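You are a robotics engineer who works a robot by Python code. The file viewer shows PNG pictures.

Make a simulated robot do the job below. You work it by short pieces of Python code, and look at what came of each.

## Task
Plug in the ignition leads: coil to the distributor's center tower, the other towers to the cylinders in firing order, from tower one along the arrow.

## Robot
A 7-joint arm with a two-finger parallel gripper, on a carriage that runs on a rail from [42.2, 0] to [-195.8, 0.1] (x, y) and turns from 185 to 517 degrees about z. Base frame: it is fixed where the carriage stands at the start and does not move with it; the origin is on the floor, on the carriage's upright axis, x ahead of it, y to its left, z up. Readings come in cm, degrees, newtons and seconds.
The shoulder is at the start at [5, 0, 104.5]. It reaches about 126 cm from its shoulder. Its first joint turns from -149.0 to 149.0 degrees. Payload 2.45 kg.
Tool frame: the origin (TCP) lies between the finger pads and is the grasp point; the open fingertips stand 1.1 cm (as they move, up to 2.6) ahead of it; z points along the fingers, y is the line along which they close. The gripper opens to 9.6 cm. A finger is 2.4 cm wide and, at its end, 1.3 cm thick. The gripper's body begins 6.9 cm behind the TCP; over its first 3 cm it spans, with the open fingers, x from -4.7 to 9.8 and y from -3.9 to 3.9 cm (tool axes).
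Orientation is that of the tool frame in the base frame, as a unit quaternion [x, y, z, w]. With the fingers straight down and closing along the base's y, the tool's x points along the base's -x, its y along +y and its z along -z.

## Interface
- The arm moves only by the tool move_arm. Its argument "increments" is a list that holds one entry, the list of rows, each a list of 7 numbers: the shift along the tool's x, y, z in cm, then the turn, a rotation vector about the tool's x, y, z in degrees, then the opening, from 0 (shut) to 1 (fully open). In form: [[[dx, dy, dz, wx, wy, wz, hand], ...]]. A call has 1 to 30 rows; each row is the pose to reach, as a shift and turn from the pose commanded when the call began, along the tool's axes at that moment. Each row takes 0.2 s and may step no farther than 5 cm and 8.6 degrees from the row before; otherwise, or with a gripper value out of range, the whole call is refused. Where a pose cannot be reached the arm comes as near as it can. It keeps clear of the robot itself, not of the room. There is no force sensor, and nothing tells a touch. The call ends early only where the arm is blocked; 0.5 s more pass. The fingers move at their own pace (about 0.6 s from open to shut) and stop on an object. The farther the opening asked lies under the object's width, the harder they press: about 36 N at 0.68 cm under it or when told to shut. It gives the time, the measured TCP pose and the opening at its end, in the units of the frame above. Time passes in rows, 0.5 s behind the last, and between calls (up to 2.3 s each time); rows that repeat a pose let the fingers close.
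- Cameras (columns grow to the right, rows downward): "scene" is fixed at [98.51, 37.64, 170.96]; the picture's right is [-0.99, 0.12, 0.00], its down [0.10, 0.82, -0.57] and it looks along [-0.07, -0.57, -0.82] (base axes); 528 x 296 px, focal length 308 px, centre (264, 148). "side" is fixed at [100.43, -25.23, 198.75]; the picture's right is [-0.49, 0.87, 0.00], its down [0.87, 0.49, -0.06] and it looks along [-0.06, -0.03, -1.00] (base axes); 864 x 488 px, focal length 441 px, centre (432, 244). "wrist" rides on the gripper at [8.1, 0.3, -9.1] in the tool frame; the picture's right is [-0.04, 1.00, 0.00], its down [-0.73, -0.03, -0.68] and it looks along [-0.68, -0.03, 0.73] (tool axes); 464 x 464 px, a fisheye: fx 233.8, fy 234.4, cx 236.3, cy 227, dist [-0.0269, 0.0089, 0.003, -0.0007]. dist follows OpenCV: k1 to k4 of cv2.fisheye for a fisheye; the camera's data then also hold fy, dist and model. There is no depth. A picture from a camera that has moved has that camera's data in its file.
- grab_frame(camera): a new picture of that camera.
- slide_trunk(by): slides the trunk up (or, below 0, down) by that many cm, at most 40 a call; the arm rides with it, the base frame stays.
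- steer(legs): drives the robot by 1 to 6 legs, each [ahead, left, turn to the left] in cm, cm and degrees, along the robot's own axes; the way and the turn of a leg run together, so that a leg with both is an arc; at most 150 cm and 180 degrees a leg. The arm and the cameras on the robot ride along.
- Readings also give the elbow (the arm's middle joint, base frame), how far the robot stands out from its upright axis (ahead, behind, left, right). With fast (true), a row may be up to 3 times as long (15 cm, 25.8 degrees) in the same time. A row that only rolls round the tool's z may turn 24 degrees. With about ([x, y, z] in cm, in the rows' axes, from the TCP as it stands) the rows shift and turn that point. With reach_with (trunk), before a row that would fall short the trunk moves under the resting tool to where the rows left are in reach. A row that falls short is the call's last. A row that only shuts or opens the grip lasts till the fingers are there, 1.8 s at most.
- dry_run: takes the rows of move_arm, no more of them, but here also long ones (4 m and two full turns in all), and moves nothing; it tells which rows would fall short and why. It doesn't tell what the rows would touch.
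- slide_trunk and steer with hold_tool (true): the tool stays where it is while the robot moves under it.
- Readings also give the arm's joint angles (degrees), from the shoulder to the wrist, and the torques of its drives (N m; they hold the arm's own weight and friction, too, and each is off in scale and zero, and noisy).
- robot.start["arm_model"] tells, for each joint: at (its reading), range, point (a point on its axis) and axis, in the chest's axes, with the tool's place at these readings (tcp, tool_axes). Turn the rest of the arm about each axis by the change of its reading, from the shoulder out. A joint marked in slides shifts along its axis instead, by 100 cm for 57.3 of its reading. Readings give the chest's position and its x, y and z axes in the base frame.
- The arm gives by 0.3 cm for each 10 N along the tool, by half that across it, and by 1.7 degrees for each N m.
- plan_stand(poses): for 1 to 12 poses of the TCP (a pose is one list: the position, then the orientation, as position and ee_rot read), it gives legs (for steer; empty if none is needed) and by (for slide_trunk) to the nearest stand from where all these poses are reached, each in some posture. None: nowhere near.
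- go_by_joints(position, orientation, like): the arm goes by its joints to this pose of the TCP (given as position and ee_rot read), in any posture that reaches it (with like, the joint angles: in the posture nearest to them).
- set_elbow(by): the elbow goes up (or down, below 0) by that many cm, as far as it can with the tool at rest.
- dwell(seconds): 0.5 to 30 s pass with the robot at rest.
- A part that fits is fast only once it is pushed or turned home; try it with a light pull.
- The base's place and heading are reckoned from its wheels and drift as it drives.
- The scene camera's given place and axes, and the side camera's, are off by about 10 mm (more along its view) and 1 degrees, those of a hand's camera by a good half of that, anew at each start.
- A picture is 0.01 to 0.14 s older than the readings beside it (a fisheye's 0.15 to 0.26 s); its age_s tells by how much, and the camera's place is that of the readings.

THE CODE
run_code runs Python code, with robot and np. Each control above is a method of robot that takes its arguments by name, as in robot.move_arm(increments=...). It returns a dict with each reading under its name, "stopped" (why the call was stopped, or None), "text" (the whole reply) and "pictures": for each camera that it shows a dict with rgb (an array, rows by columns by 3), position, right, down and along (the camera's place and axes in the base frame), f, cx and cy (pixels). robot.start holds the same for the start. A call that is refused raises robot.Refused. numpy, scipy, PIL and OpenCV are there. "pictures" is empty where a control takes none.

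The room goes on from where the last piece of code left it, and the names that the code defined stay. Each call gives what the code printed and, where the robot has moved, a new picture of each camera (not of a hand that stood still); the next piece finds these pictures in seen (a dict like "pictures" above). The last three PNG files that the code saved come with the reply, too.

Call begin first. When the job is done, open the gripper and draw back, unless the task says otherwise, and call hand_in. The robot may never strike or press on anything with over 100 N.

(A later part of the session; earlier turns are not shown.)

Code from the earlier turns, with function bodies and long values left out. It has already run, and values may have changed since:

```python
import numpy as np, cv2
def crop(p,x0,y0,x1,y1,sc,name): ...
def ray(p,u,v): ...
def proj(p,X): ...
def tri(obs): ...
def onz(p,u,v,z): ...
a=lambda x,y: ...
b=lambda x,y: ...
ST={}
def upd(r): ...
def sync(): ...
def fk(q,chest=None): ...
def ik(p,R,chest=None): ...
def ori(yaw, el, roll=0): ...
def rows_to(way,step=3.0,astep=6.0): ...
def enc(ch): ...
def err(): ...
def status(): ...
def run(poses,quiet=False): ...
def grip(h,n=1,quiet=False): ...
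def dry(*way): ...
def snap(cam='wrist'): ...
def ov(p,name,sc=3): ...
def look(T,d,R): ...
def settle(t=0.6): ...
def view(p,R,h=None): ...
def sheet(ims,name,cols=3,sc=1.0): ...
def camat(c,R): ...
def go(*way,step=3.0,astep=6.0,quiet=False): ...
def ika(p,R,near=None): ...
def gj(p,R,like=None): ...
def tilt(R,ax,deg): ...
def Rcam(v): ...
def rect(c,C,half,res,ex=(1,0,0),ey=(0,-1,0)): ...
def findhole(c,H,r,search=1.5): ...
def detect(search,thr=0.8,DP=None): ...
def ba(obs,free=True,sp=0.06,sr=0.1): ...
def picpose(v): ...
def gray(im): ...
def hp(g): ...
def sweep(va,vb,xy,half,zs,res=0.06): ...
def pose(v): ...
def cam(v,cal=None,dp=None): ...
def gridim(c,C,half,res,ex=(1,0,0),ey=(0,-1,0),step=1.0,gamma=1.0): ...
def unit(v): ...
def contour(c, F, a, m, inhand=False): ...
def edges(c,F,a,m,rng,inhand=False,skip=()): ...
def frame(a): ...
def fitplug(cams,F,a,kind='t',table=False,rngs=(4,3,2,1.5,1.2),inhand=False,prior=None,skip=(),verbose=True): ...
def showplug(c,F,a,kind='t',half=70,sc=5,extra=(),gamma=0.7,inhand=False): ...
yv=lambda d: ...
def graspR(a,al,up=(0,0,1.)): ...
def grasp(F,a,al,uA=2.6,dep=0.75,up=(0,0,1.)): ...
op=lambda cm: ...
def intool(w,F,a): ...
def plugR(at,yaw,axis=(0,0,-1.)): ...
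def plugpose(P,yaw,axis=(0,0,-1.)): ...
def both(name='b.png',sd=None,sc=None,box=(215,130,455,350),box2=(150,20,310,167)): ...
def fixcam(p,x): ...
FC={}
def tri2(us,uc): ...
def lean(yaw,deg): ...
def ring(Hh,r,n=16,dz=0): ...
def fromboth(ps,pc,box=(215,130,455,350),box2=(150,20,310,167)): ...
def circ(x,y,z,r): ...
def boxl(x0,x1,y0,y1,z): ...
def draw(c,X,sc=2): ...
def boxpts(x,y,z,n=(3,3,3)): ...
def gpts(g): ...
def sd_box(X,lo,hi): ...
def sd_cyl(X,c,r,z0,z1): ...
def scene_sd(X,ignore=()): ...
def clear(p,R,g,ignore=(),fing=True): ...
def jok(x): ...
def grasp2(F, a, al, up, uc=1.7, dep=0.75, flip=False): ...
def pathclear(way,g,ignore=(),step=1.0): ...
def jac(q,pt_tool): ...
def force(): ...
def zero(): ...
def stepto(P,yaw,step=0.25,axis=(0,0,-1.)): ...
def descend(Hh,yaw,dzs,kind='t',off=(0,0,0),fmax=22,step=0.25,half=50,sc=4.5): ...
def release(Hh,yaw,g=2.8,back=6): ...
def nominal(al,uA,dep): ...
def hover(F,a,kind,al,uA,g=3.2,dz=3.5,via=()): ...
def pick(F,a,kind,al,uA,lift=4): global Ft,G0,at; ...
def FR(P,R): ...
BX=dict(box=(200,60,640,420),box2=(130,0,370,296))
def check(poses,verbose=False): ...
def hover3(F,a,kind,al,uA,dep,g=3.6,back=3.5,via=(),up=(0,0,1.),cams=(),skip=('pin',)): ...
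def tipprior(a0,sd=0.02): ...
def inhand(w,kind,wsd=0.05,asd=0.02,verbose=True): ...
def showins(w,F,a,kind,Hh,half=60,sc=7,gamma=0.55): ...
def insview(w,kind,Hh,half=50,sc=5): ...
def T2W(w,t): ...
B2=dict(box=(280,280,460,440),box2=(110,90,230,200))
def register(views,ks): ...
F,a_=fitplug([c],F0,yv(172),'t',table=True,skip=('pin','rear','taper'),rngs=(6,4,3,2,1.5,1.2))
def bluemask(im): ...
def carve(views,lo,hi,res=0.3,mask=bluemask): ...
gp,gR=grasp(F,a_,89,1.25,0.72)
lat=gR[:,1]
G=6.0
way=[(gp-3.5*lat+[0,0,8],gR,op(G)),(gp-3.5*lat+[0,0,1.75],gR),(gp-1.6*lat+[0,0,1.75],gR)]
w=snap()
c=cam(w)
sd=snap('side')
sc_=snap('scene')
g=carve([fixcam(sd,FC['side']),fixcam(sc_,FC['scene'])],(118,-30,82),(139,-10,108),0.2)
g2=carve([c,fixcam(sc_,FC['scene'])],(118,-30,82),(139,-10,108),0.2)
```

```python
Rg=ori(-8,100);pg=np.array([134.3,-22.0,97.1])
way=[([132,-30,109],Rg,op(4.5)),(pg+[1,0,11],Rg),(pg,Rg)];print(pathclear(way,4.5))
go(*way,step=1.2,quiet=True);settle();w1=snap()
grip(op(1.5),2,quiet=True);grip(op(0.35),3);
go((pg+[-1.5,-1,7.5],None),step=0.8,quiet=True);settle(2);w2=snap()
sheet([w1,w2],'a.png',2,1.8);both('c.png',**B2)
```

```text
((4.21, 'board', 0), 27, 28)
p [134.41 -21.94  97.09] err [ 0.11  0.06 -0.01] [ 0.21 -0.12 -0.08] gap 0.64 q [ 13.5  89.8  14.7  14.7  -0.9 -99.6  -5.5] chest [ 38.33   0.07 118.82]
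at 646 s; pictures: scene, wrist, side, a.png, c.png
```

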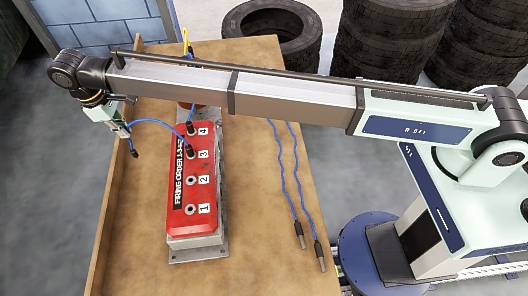

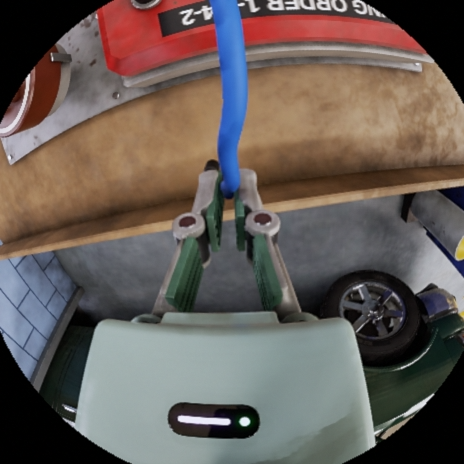

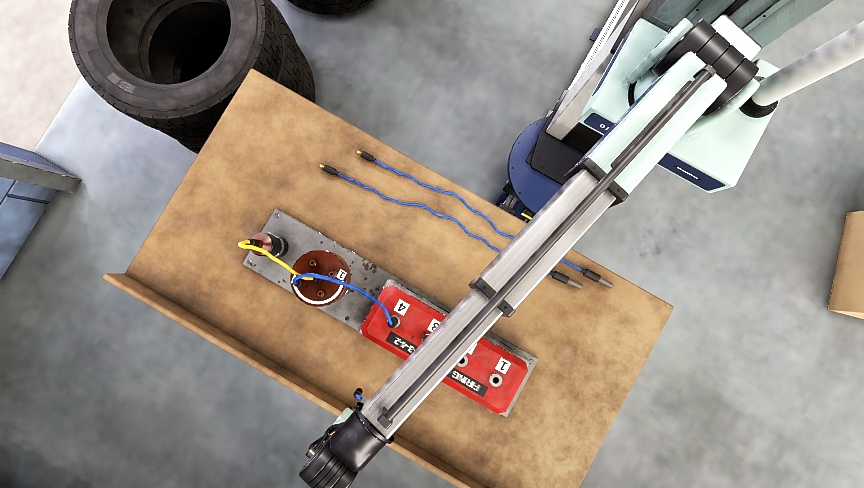

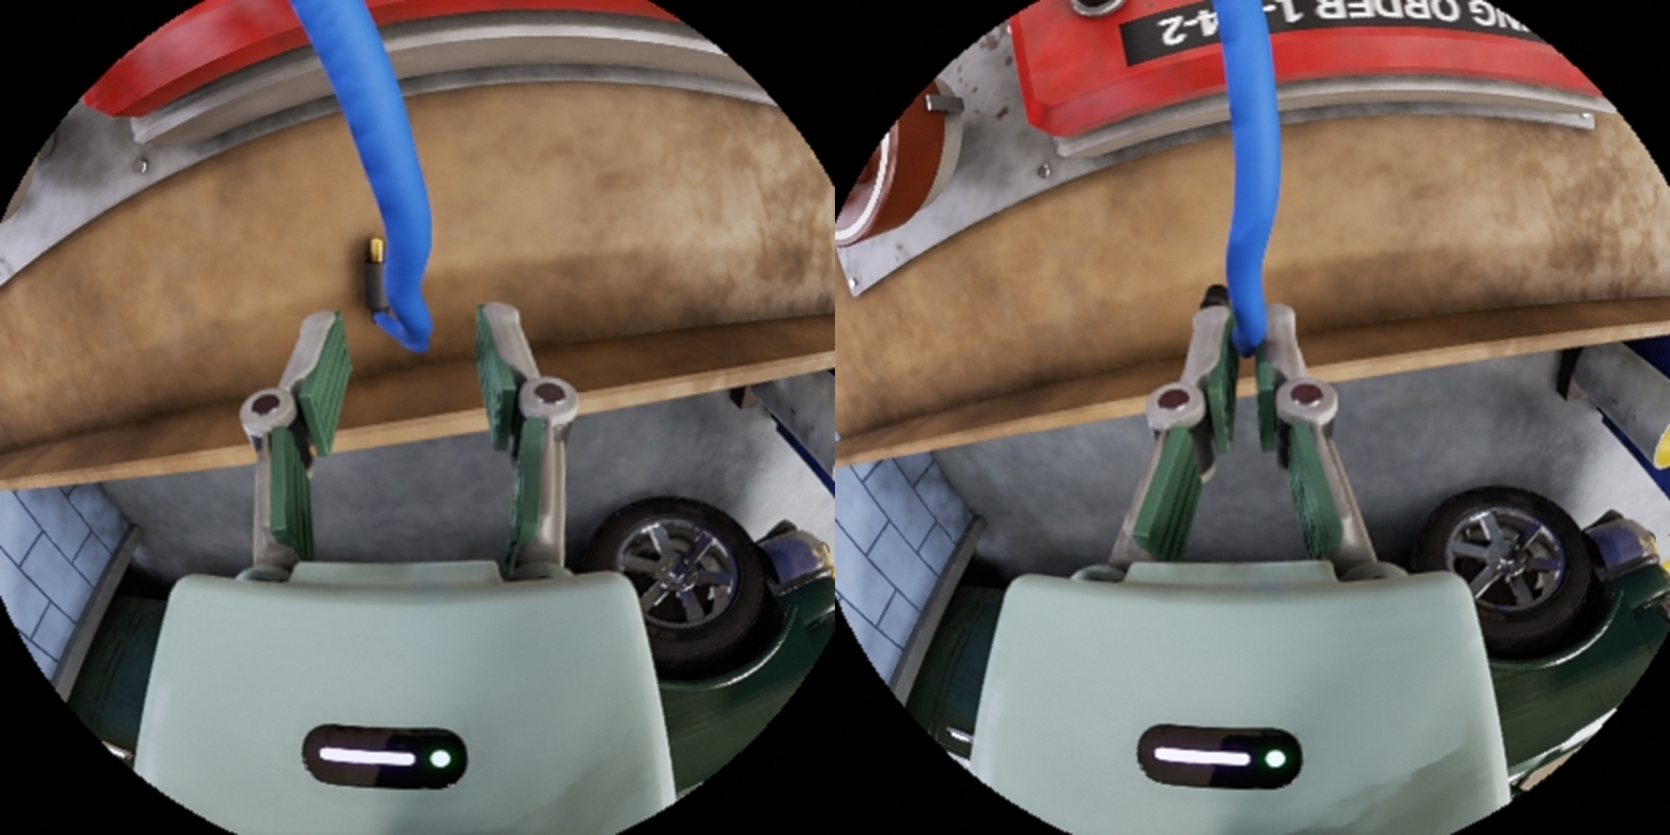

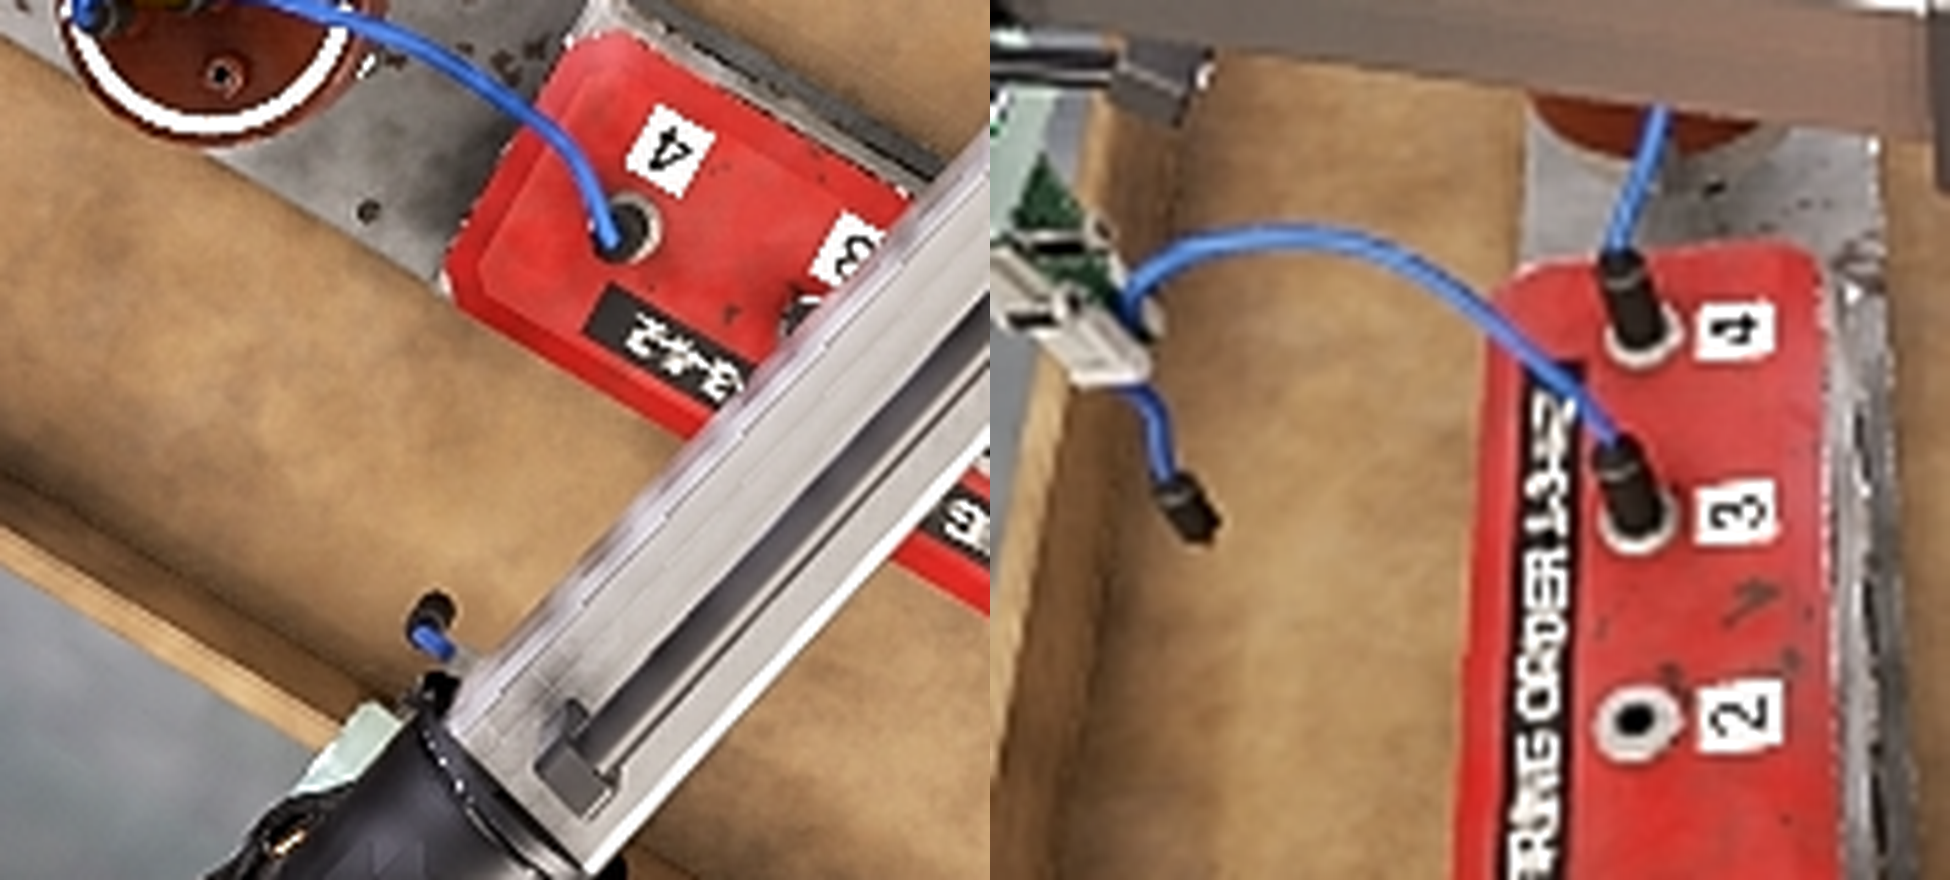

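```python
both('b.png',**BX)
w=snap('wrist')
from PIL import Image
Image.fromarray(w['rgb']).resize((928,928),Image.LANCZOS).save('w.png')
```

```text
at 652 s; pictures: b.png, w.png
```

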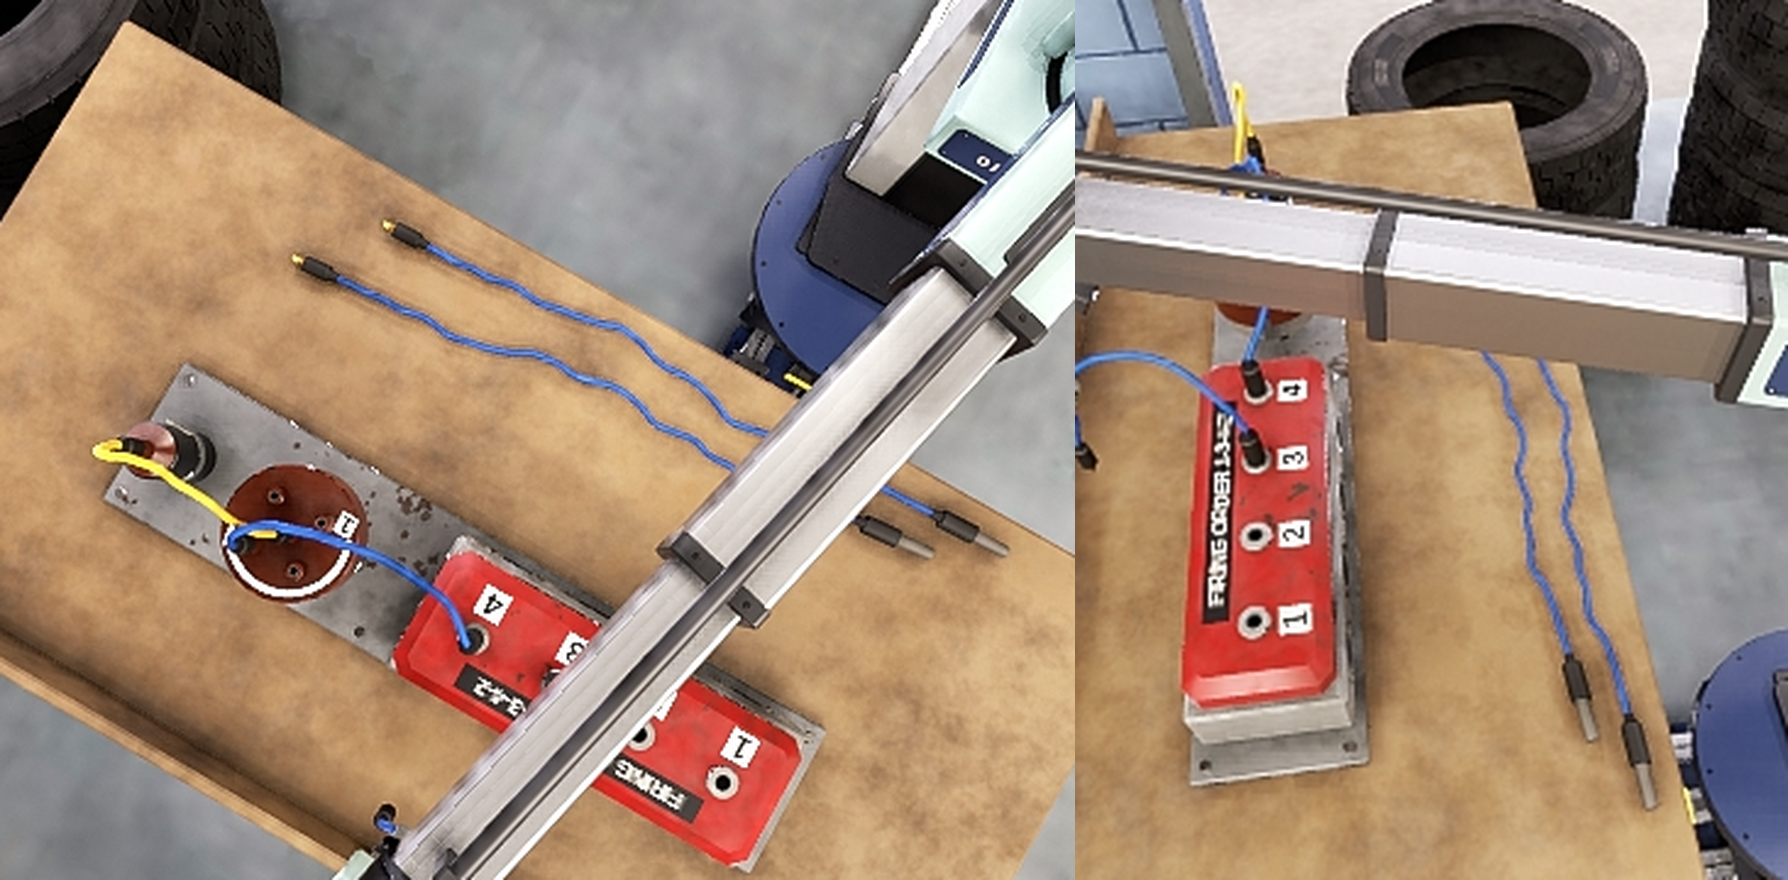

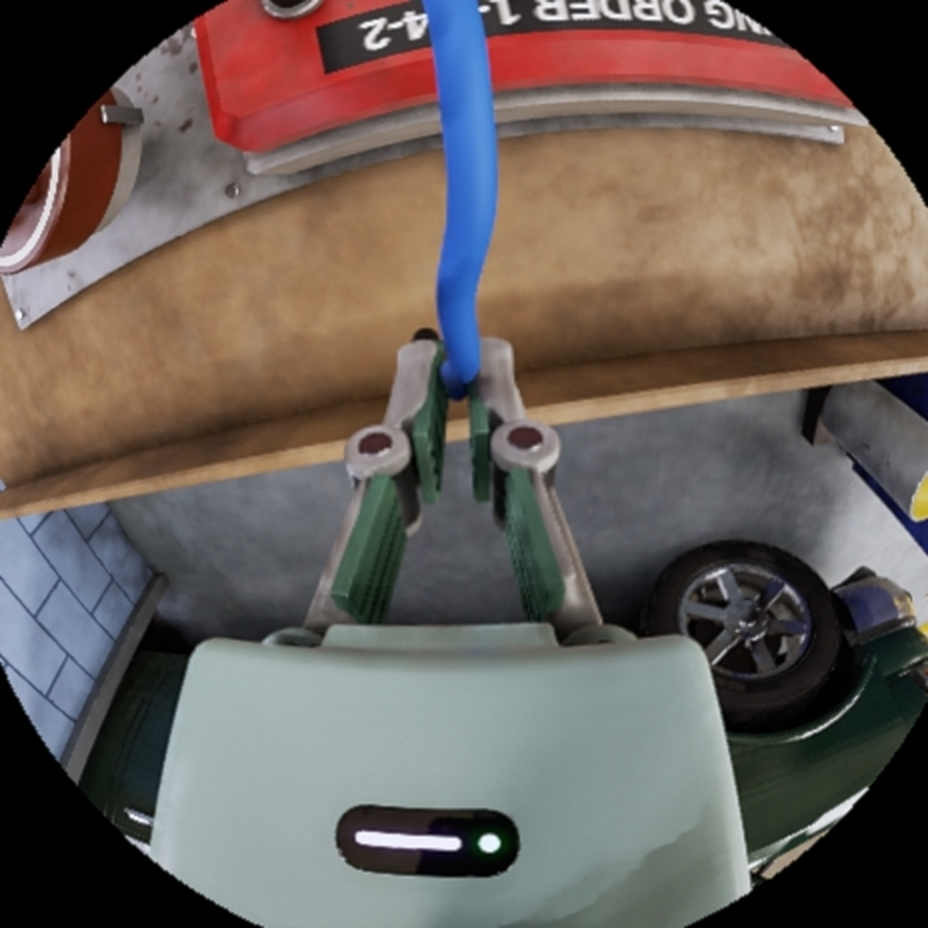

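```python
way=[(np.array([131.0,-29.5,105.0]),ori(-28,95)),(np.array([127.6,-35.0,104.5]),ori(-48,88))]
print(pathclear(way,0.7),[ika(*w_) for w_ in way])
go(*way,step=0.8,astep=2.5);settle(2)
both('b.png',box=(215,250,435,470),box2=(90,20,270,200))
w=snap('wrist');Image.fromarray(w['rgb']).resize((928,928),Image.LANCZOS).save('w.png')
```

```text
((8.57, 'cover', 0), 13, 14) [array([ 18.83,  94.7 ,  27.9 ,   0.81, -99.64,   9.26]), array([ 22.39,  94.62,  25.71,  -0.86, -92.82,  25.54])]
p [127.54 -34.99 104.38] err [-0.06  0.01 -0.12] [ 0.06 -0.16  0.21] gap 0.66 q [ 22.5  94.7  12.8  12.8  -0.7 -92.8  25.5] chest [ 38.34   0.07 118.82]
at 664 s; pictures: scene, wrist, side, b.png, w.png
```

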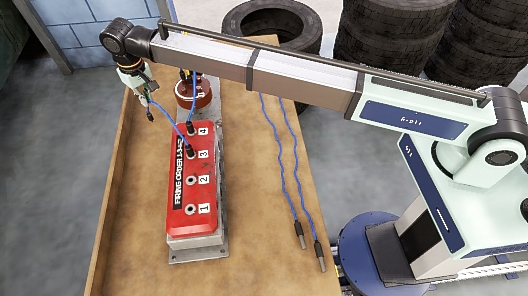

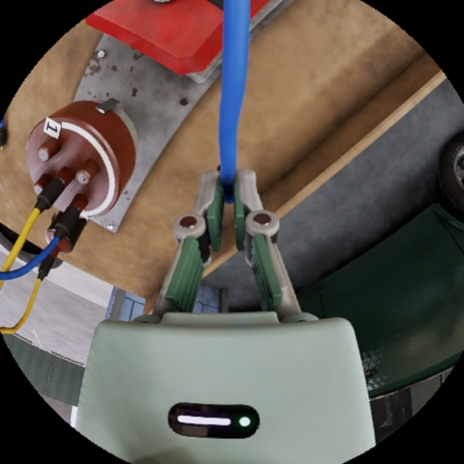

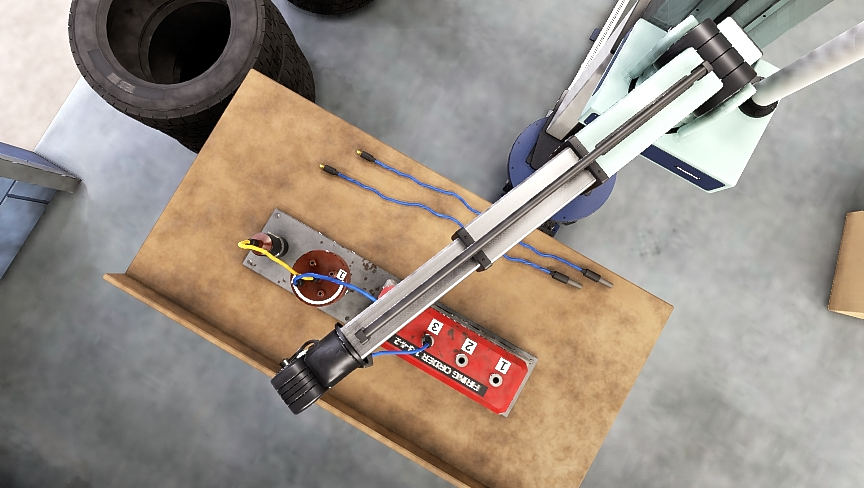

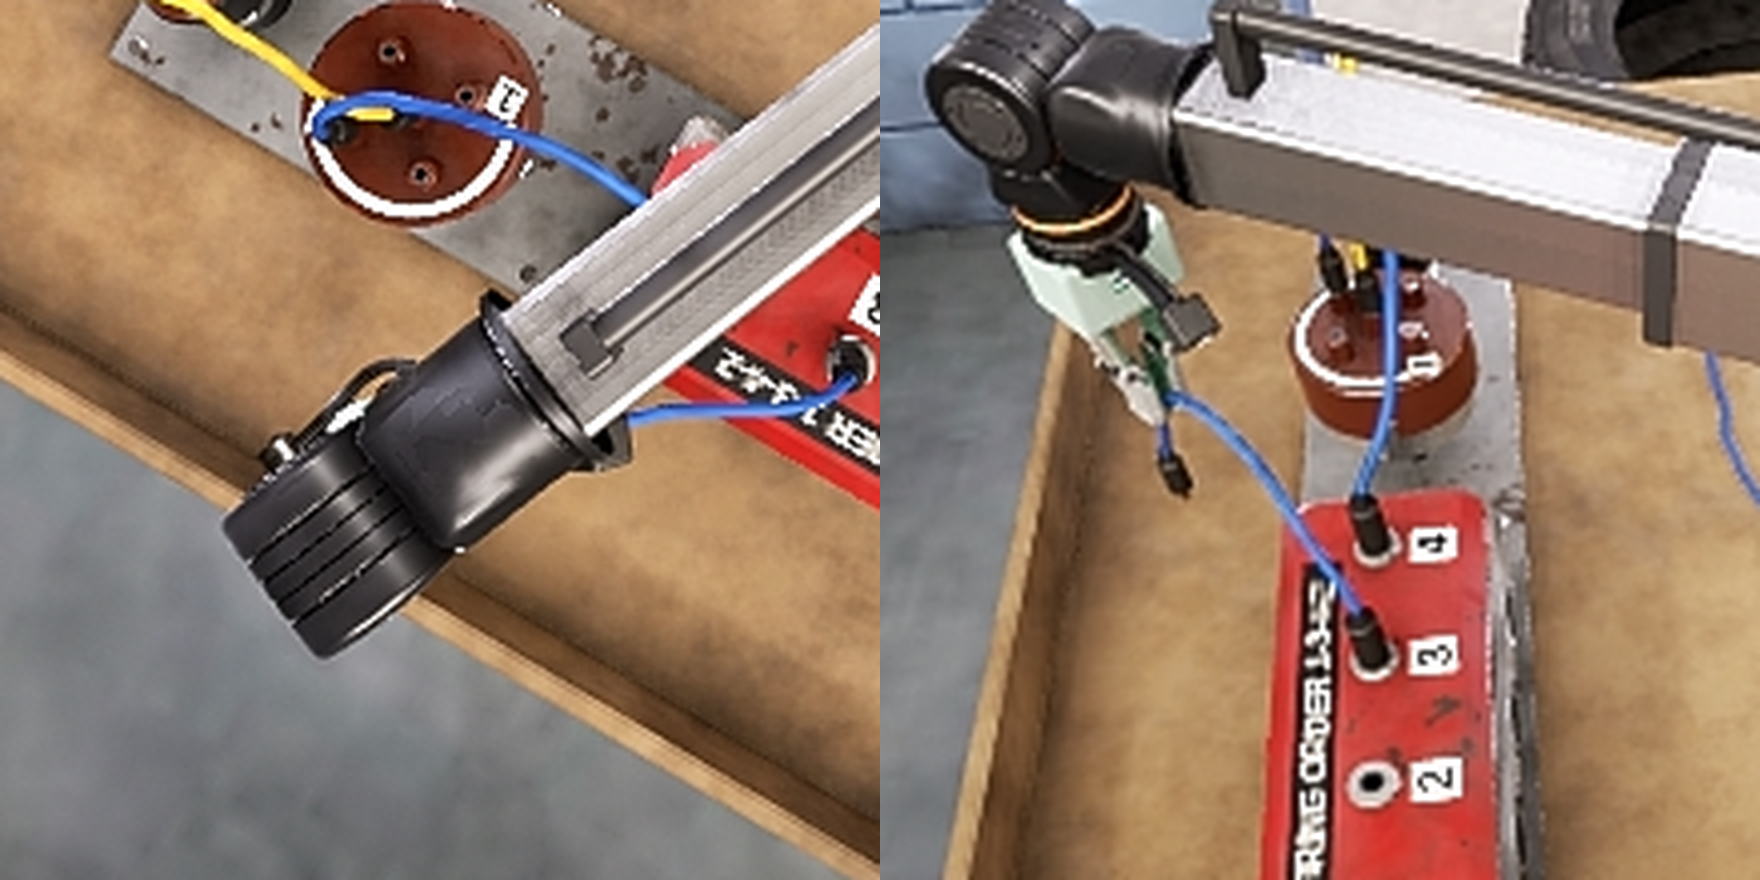

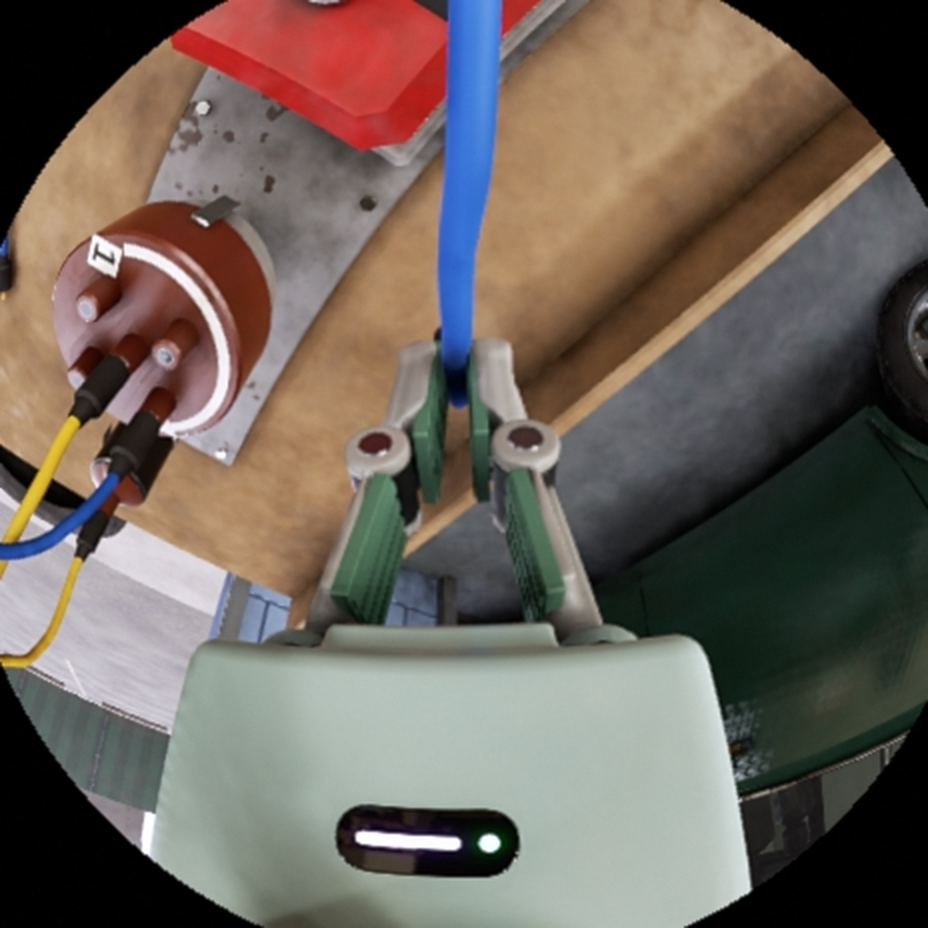

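```python
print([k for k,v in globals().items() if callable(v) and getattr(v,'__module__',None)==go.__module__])
sc_=fixcam(snap('scene'),FC['scene']);cw=cam(w)
import inspect
def tri(pairs):
    A=np.zeros((3,3));b=np.zeros(3)
    for c_,u in pairs:
        d=unit(ray(c_,u));M=np.eye(3)-np.outer(d,d);A+=M;b+=M@c_['position']
    P=np.linalg.solve(A,b);return P,[np.linalg.norm(np.cross(P-c_['position'],unit(ray(c_,u)))) for c_,u in pairs]
try:
    print(tri([(sc_,(152.3,121)),(cw,(219.5,165))]))
except Exception as e: print('ERR',e)
Image.fromarray(sc_['rgb']).crop((130,85,180,135)).resize((800,800),Image.LANCZOS).save('a.png')
```

```text
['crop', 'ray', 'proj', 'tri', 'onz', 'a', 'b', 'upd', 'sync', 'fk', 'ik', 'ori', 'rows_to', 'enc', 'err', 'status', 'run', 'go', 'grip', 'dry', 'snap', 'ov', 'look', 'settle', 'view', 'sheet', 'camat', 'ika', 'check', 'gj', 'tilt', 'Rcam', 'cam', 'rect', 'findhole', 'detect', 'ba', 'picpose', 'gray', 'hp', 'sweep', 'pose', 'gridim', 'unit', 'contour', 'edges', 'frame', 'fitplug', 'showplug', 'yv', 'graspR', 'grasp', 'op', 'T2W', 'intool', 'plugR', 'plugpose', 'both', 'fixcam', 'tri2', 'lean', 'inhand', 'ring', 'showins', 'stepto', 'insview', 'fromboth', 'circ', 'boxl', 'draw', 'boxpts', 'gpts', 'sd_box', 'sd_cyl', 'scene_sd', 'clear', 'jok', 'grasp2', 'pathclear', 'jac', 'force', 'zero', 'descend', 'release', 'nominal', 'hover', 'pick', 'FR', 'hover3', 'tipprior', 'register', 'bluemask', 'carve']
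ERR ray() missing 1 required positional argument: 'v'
at 667 s; pictures: a.png
```

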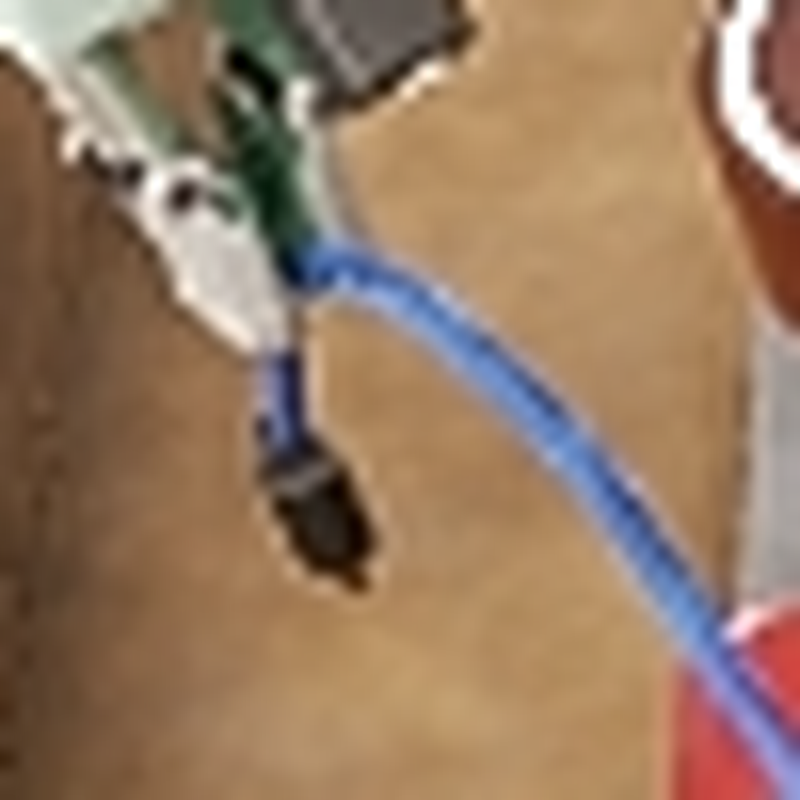

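```python
def tri(obs):
    A=np.zeros((3,3));b_=np.zeros(3);rs=[ray(*o_) for o_ in obs]
    for o_,d in rs:
        M=np.eye(3)-np.outer(d,d);A+=M;b_+=M@o_
    P=np.linalg.solve(A,b_);return P,[round(float(np.linalg.norm(np.cross(P-o_,d))),2) for o_,d in rs]
print(tri([(sc_,152.6,121.5),(cw,219.5,165)]))
way=[(np.array([127.0,-35.4,104.5]),ori(-58,72))]
print(pathclear(way,0.7),[ika(*w_) for w_ in way])
go(*way,step=0.8,astep=2.0);settle(2)
def look2(bx=(110,60,210,160)):
    global w,sc_
    sc_=fixcam(snap('scene'),FC['scene']);w=snap('wrist')
    A=Image.fromarray(sc_['rgb']).crop(bx).resize((900,900),Image.LANCZOS)
    B=Image.fromarray(w['rgb']).crop((132,50,332,250)).resize((900,900),Image.LANCZOS)
    Image.fromarray(np.concatenate([np.array(A),np.array(B)],1)).save('a.png')
look2()
```

```text
(array([131.35, -41.36,  86.79]), [0.4, 0.4])
((8.52, 'cover', 0), 2, 5) [array([ 20.4 ,  94.2 ,  22.75, -11.04, -79.95,  38.16])]
p [127.04 -35.42 104.44] err [ 0.04 -0.02 -0.06] [0.18 0.16 0.14] gap 0.63 q [ 20.5  94.2  11.4  11.4 -11.  -80.1  38.1] chest [ 38.34   0.07 118.82]
at 677 s; pictures: scene, wrist, side, a.png
```

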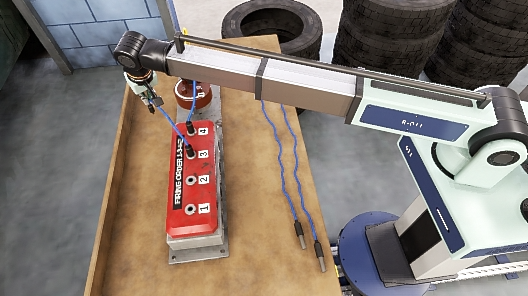

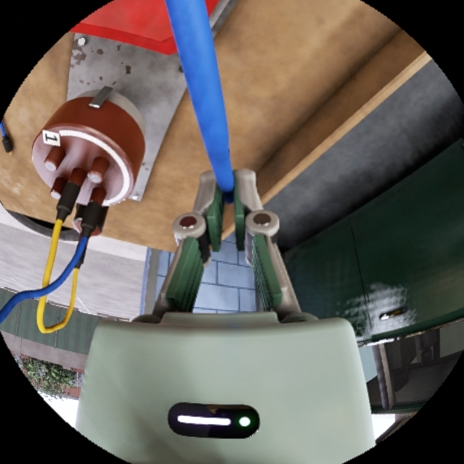

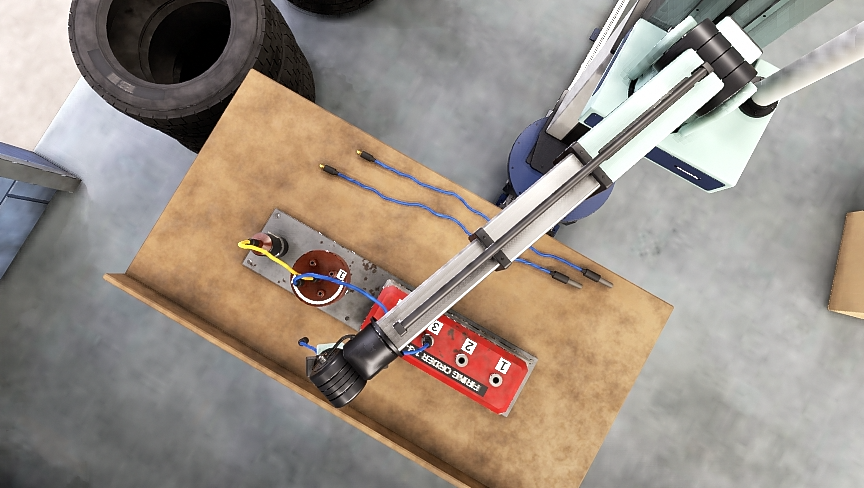

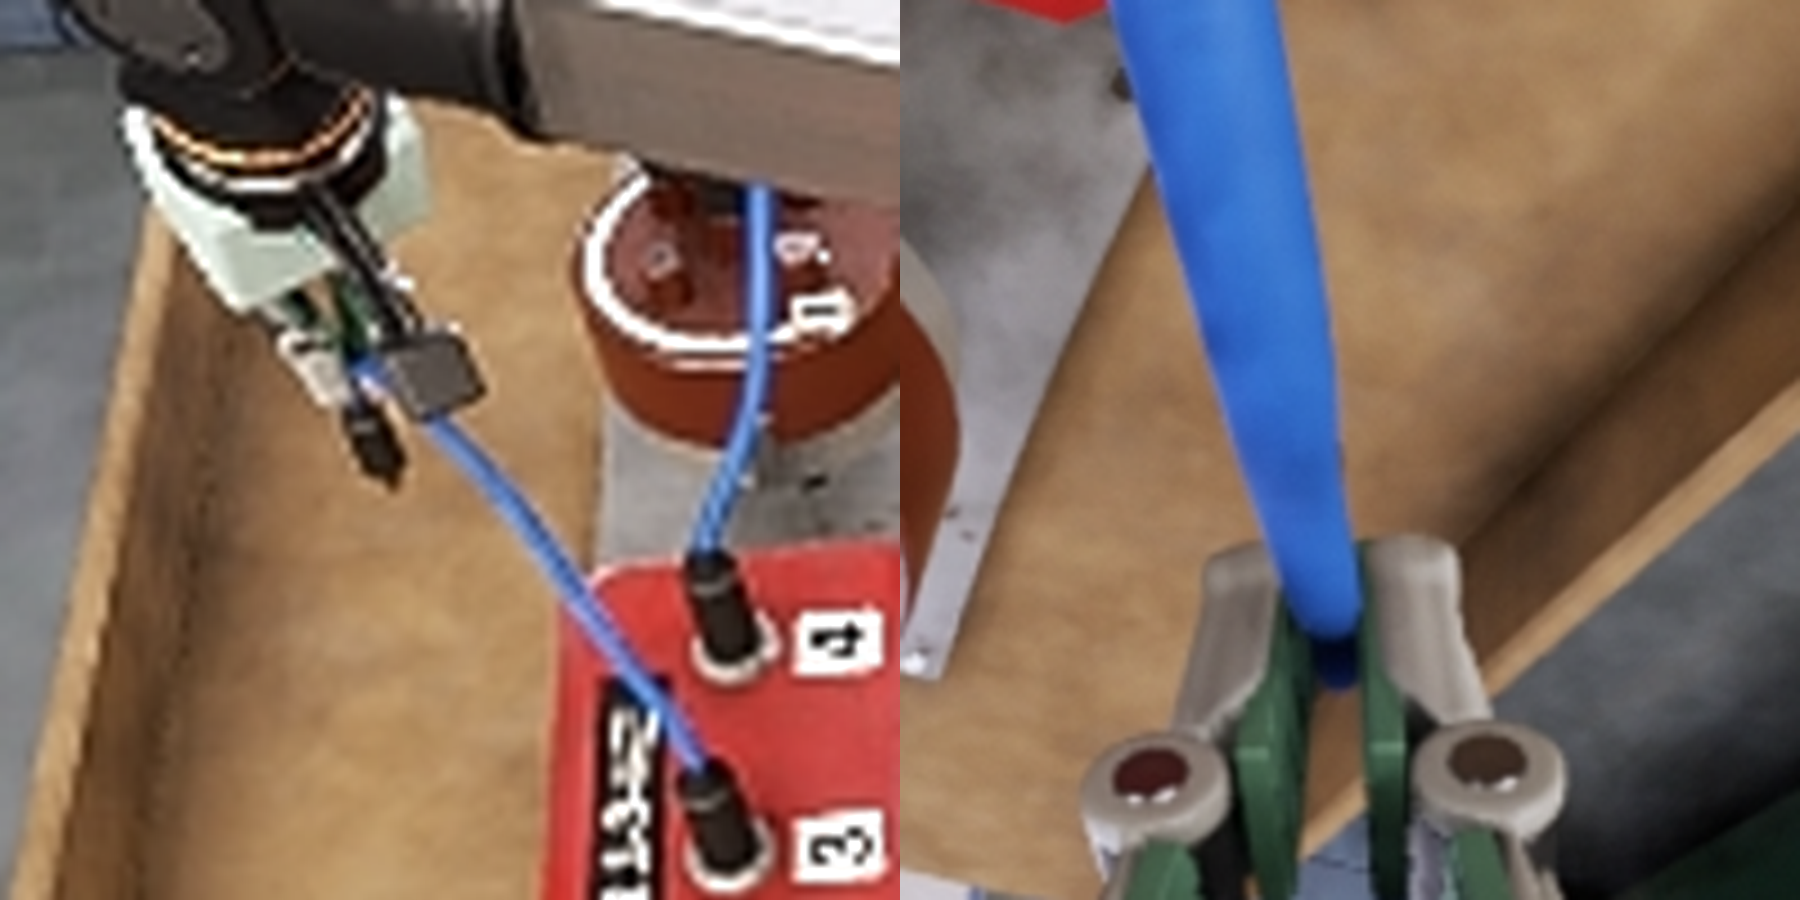

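```python
print(tri2((303.5,342),(152,110)))
way=[(np.array([126.8,-35.0,99.0]),ori(-58,72))]
print(pathclear(way,0.7),[ika(*w_) for w_ in way])
go(*way,step=0.5,astep=2.0);settle(1)
both('b.png',box=(260,270,400,410),box2=(110,60,210,160))
```

```text
(array([130.96, -43.52,  90.56]), [0.01, 0.01])
((4.6, 'cover', 0), 5, 6) [array([ 20.19,  90.52,  22.43, -11.23, -76.38,  39.09])]
p [126.9  -35.09  98.97] err [ 0.1  -0.09 -0.03] [0.23 0.26 0.13] gap 0.69 q [ 20.3  90.6  11.2  11.2 -11.2 -76.6  39. ] chest [ 38.34   0.07 118.82]
at 686 s; pictures: scene, wrist, side, b.png
```

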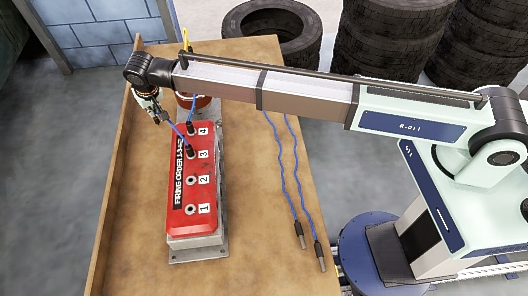

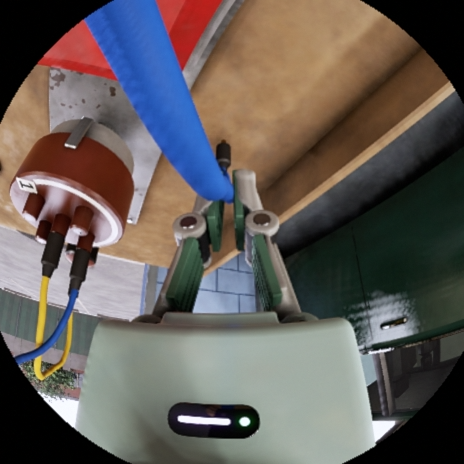

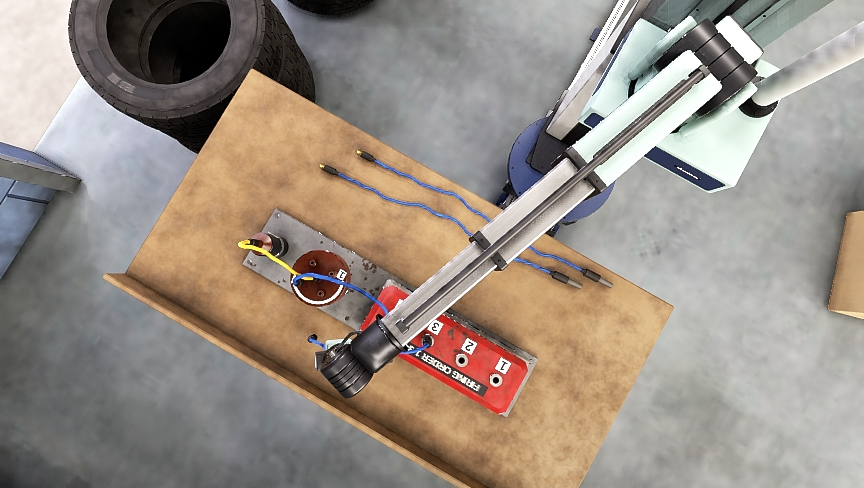

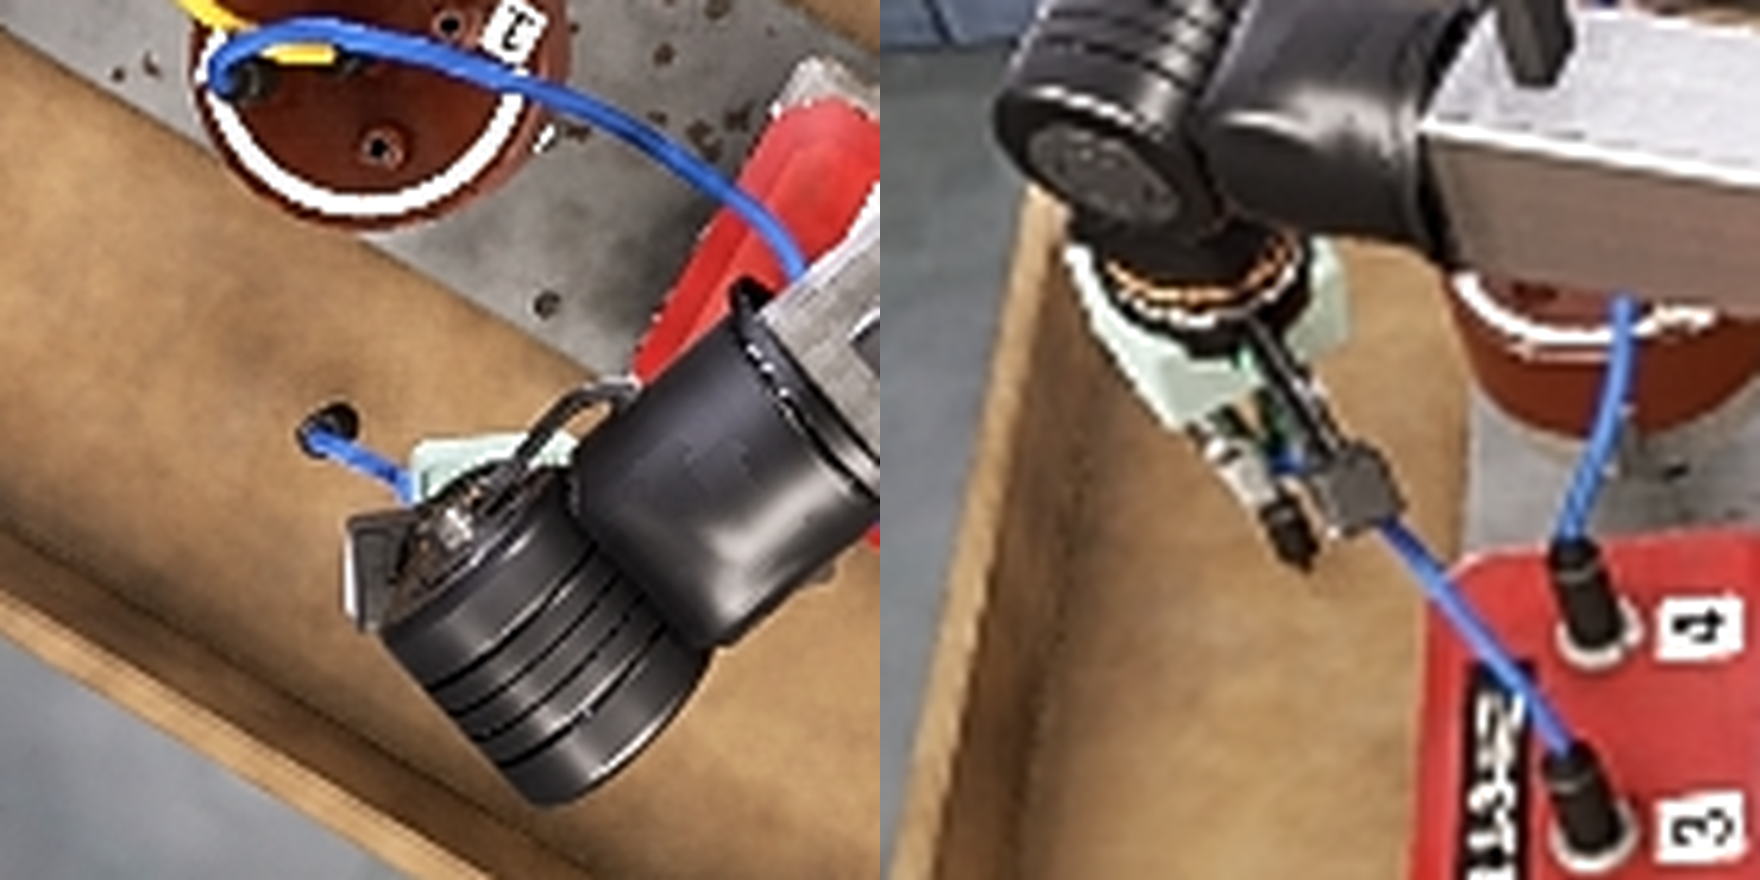

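```python
look2()
cw=cam(w)
print(tri([(sc_,158.9,125),(cw,223.5,140.5)]))
print(tri([(sc_,156.5,120.5),(cw,223.5,153)]))
```

```text
(array([130.03, -41.62,  84.14]), [0.24, 0.24])
(array([129.99, -41.4 ,  86.82]), [0.34, 0.34])
at 690 s; pictures: a.png
```

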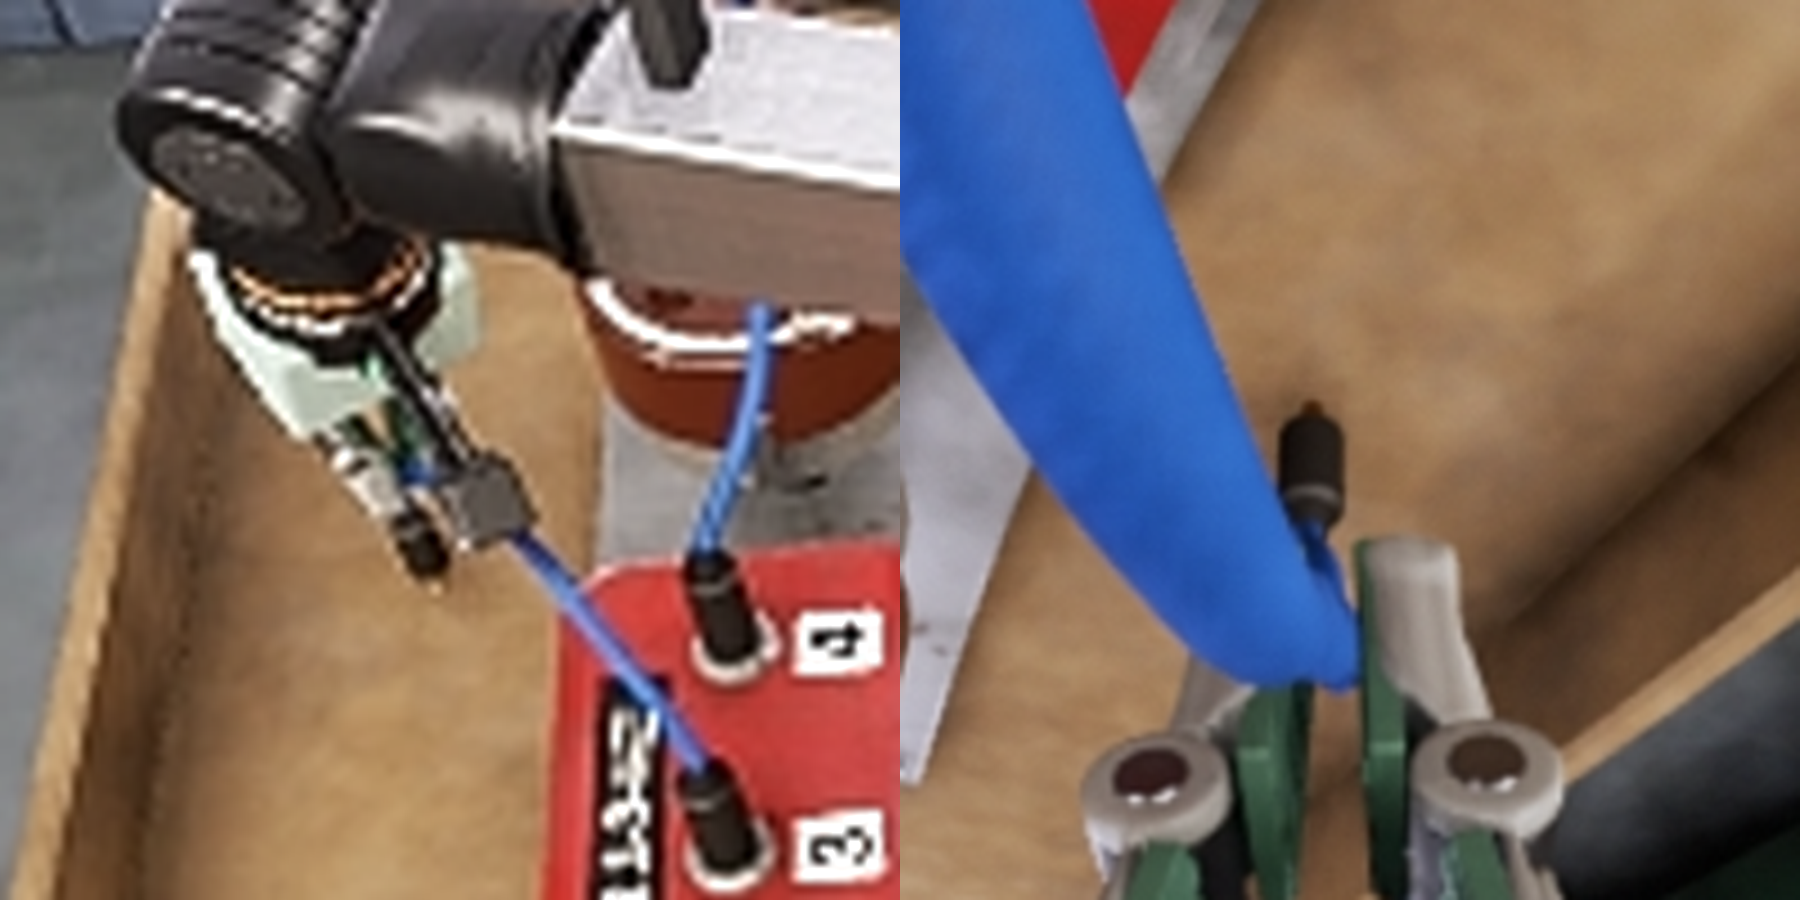

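```python
way=[(np.array([126.8,-35.0,97.3]),ori(-58,74)),(np.array([127.3,-32.8,95.6]),ori(-62,80)),(np.array([128.0,-30.3,94.2]),ori(-66,86))]
print(pathclear(way,0.7),[ika(*w_) for w_ in way])
go(*way,step=0.5,astep=2.0);settle(1)
both('b.png',box=(260,270,400,410),box2=(110,60,210,160))
```

```text
((3.47, 'cover', 0), 4, 8) [array([ 20.49,  89.53,  22.76,  -9.92, -76.91,  38.68]), array([ 19.77,  88.76,  23.7 ,  -6.78, -81.38,  42.8 ]), array([ 19.03,  88.06,  24.61,  -2.93, -85.34,  47.13])]
p [128.   -30.34  94.07] err [ 0.   -0.04 -0.13] [ 0.12 -0.04 -0.23] gap 0.64 q [ 19.2  88.1  12.3  12.3  -2.7 -85.3  47.2] chest [ 38.33   0.06 118.82]
at 699 s; pictures: scene, wrist, side, b.png
```

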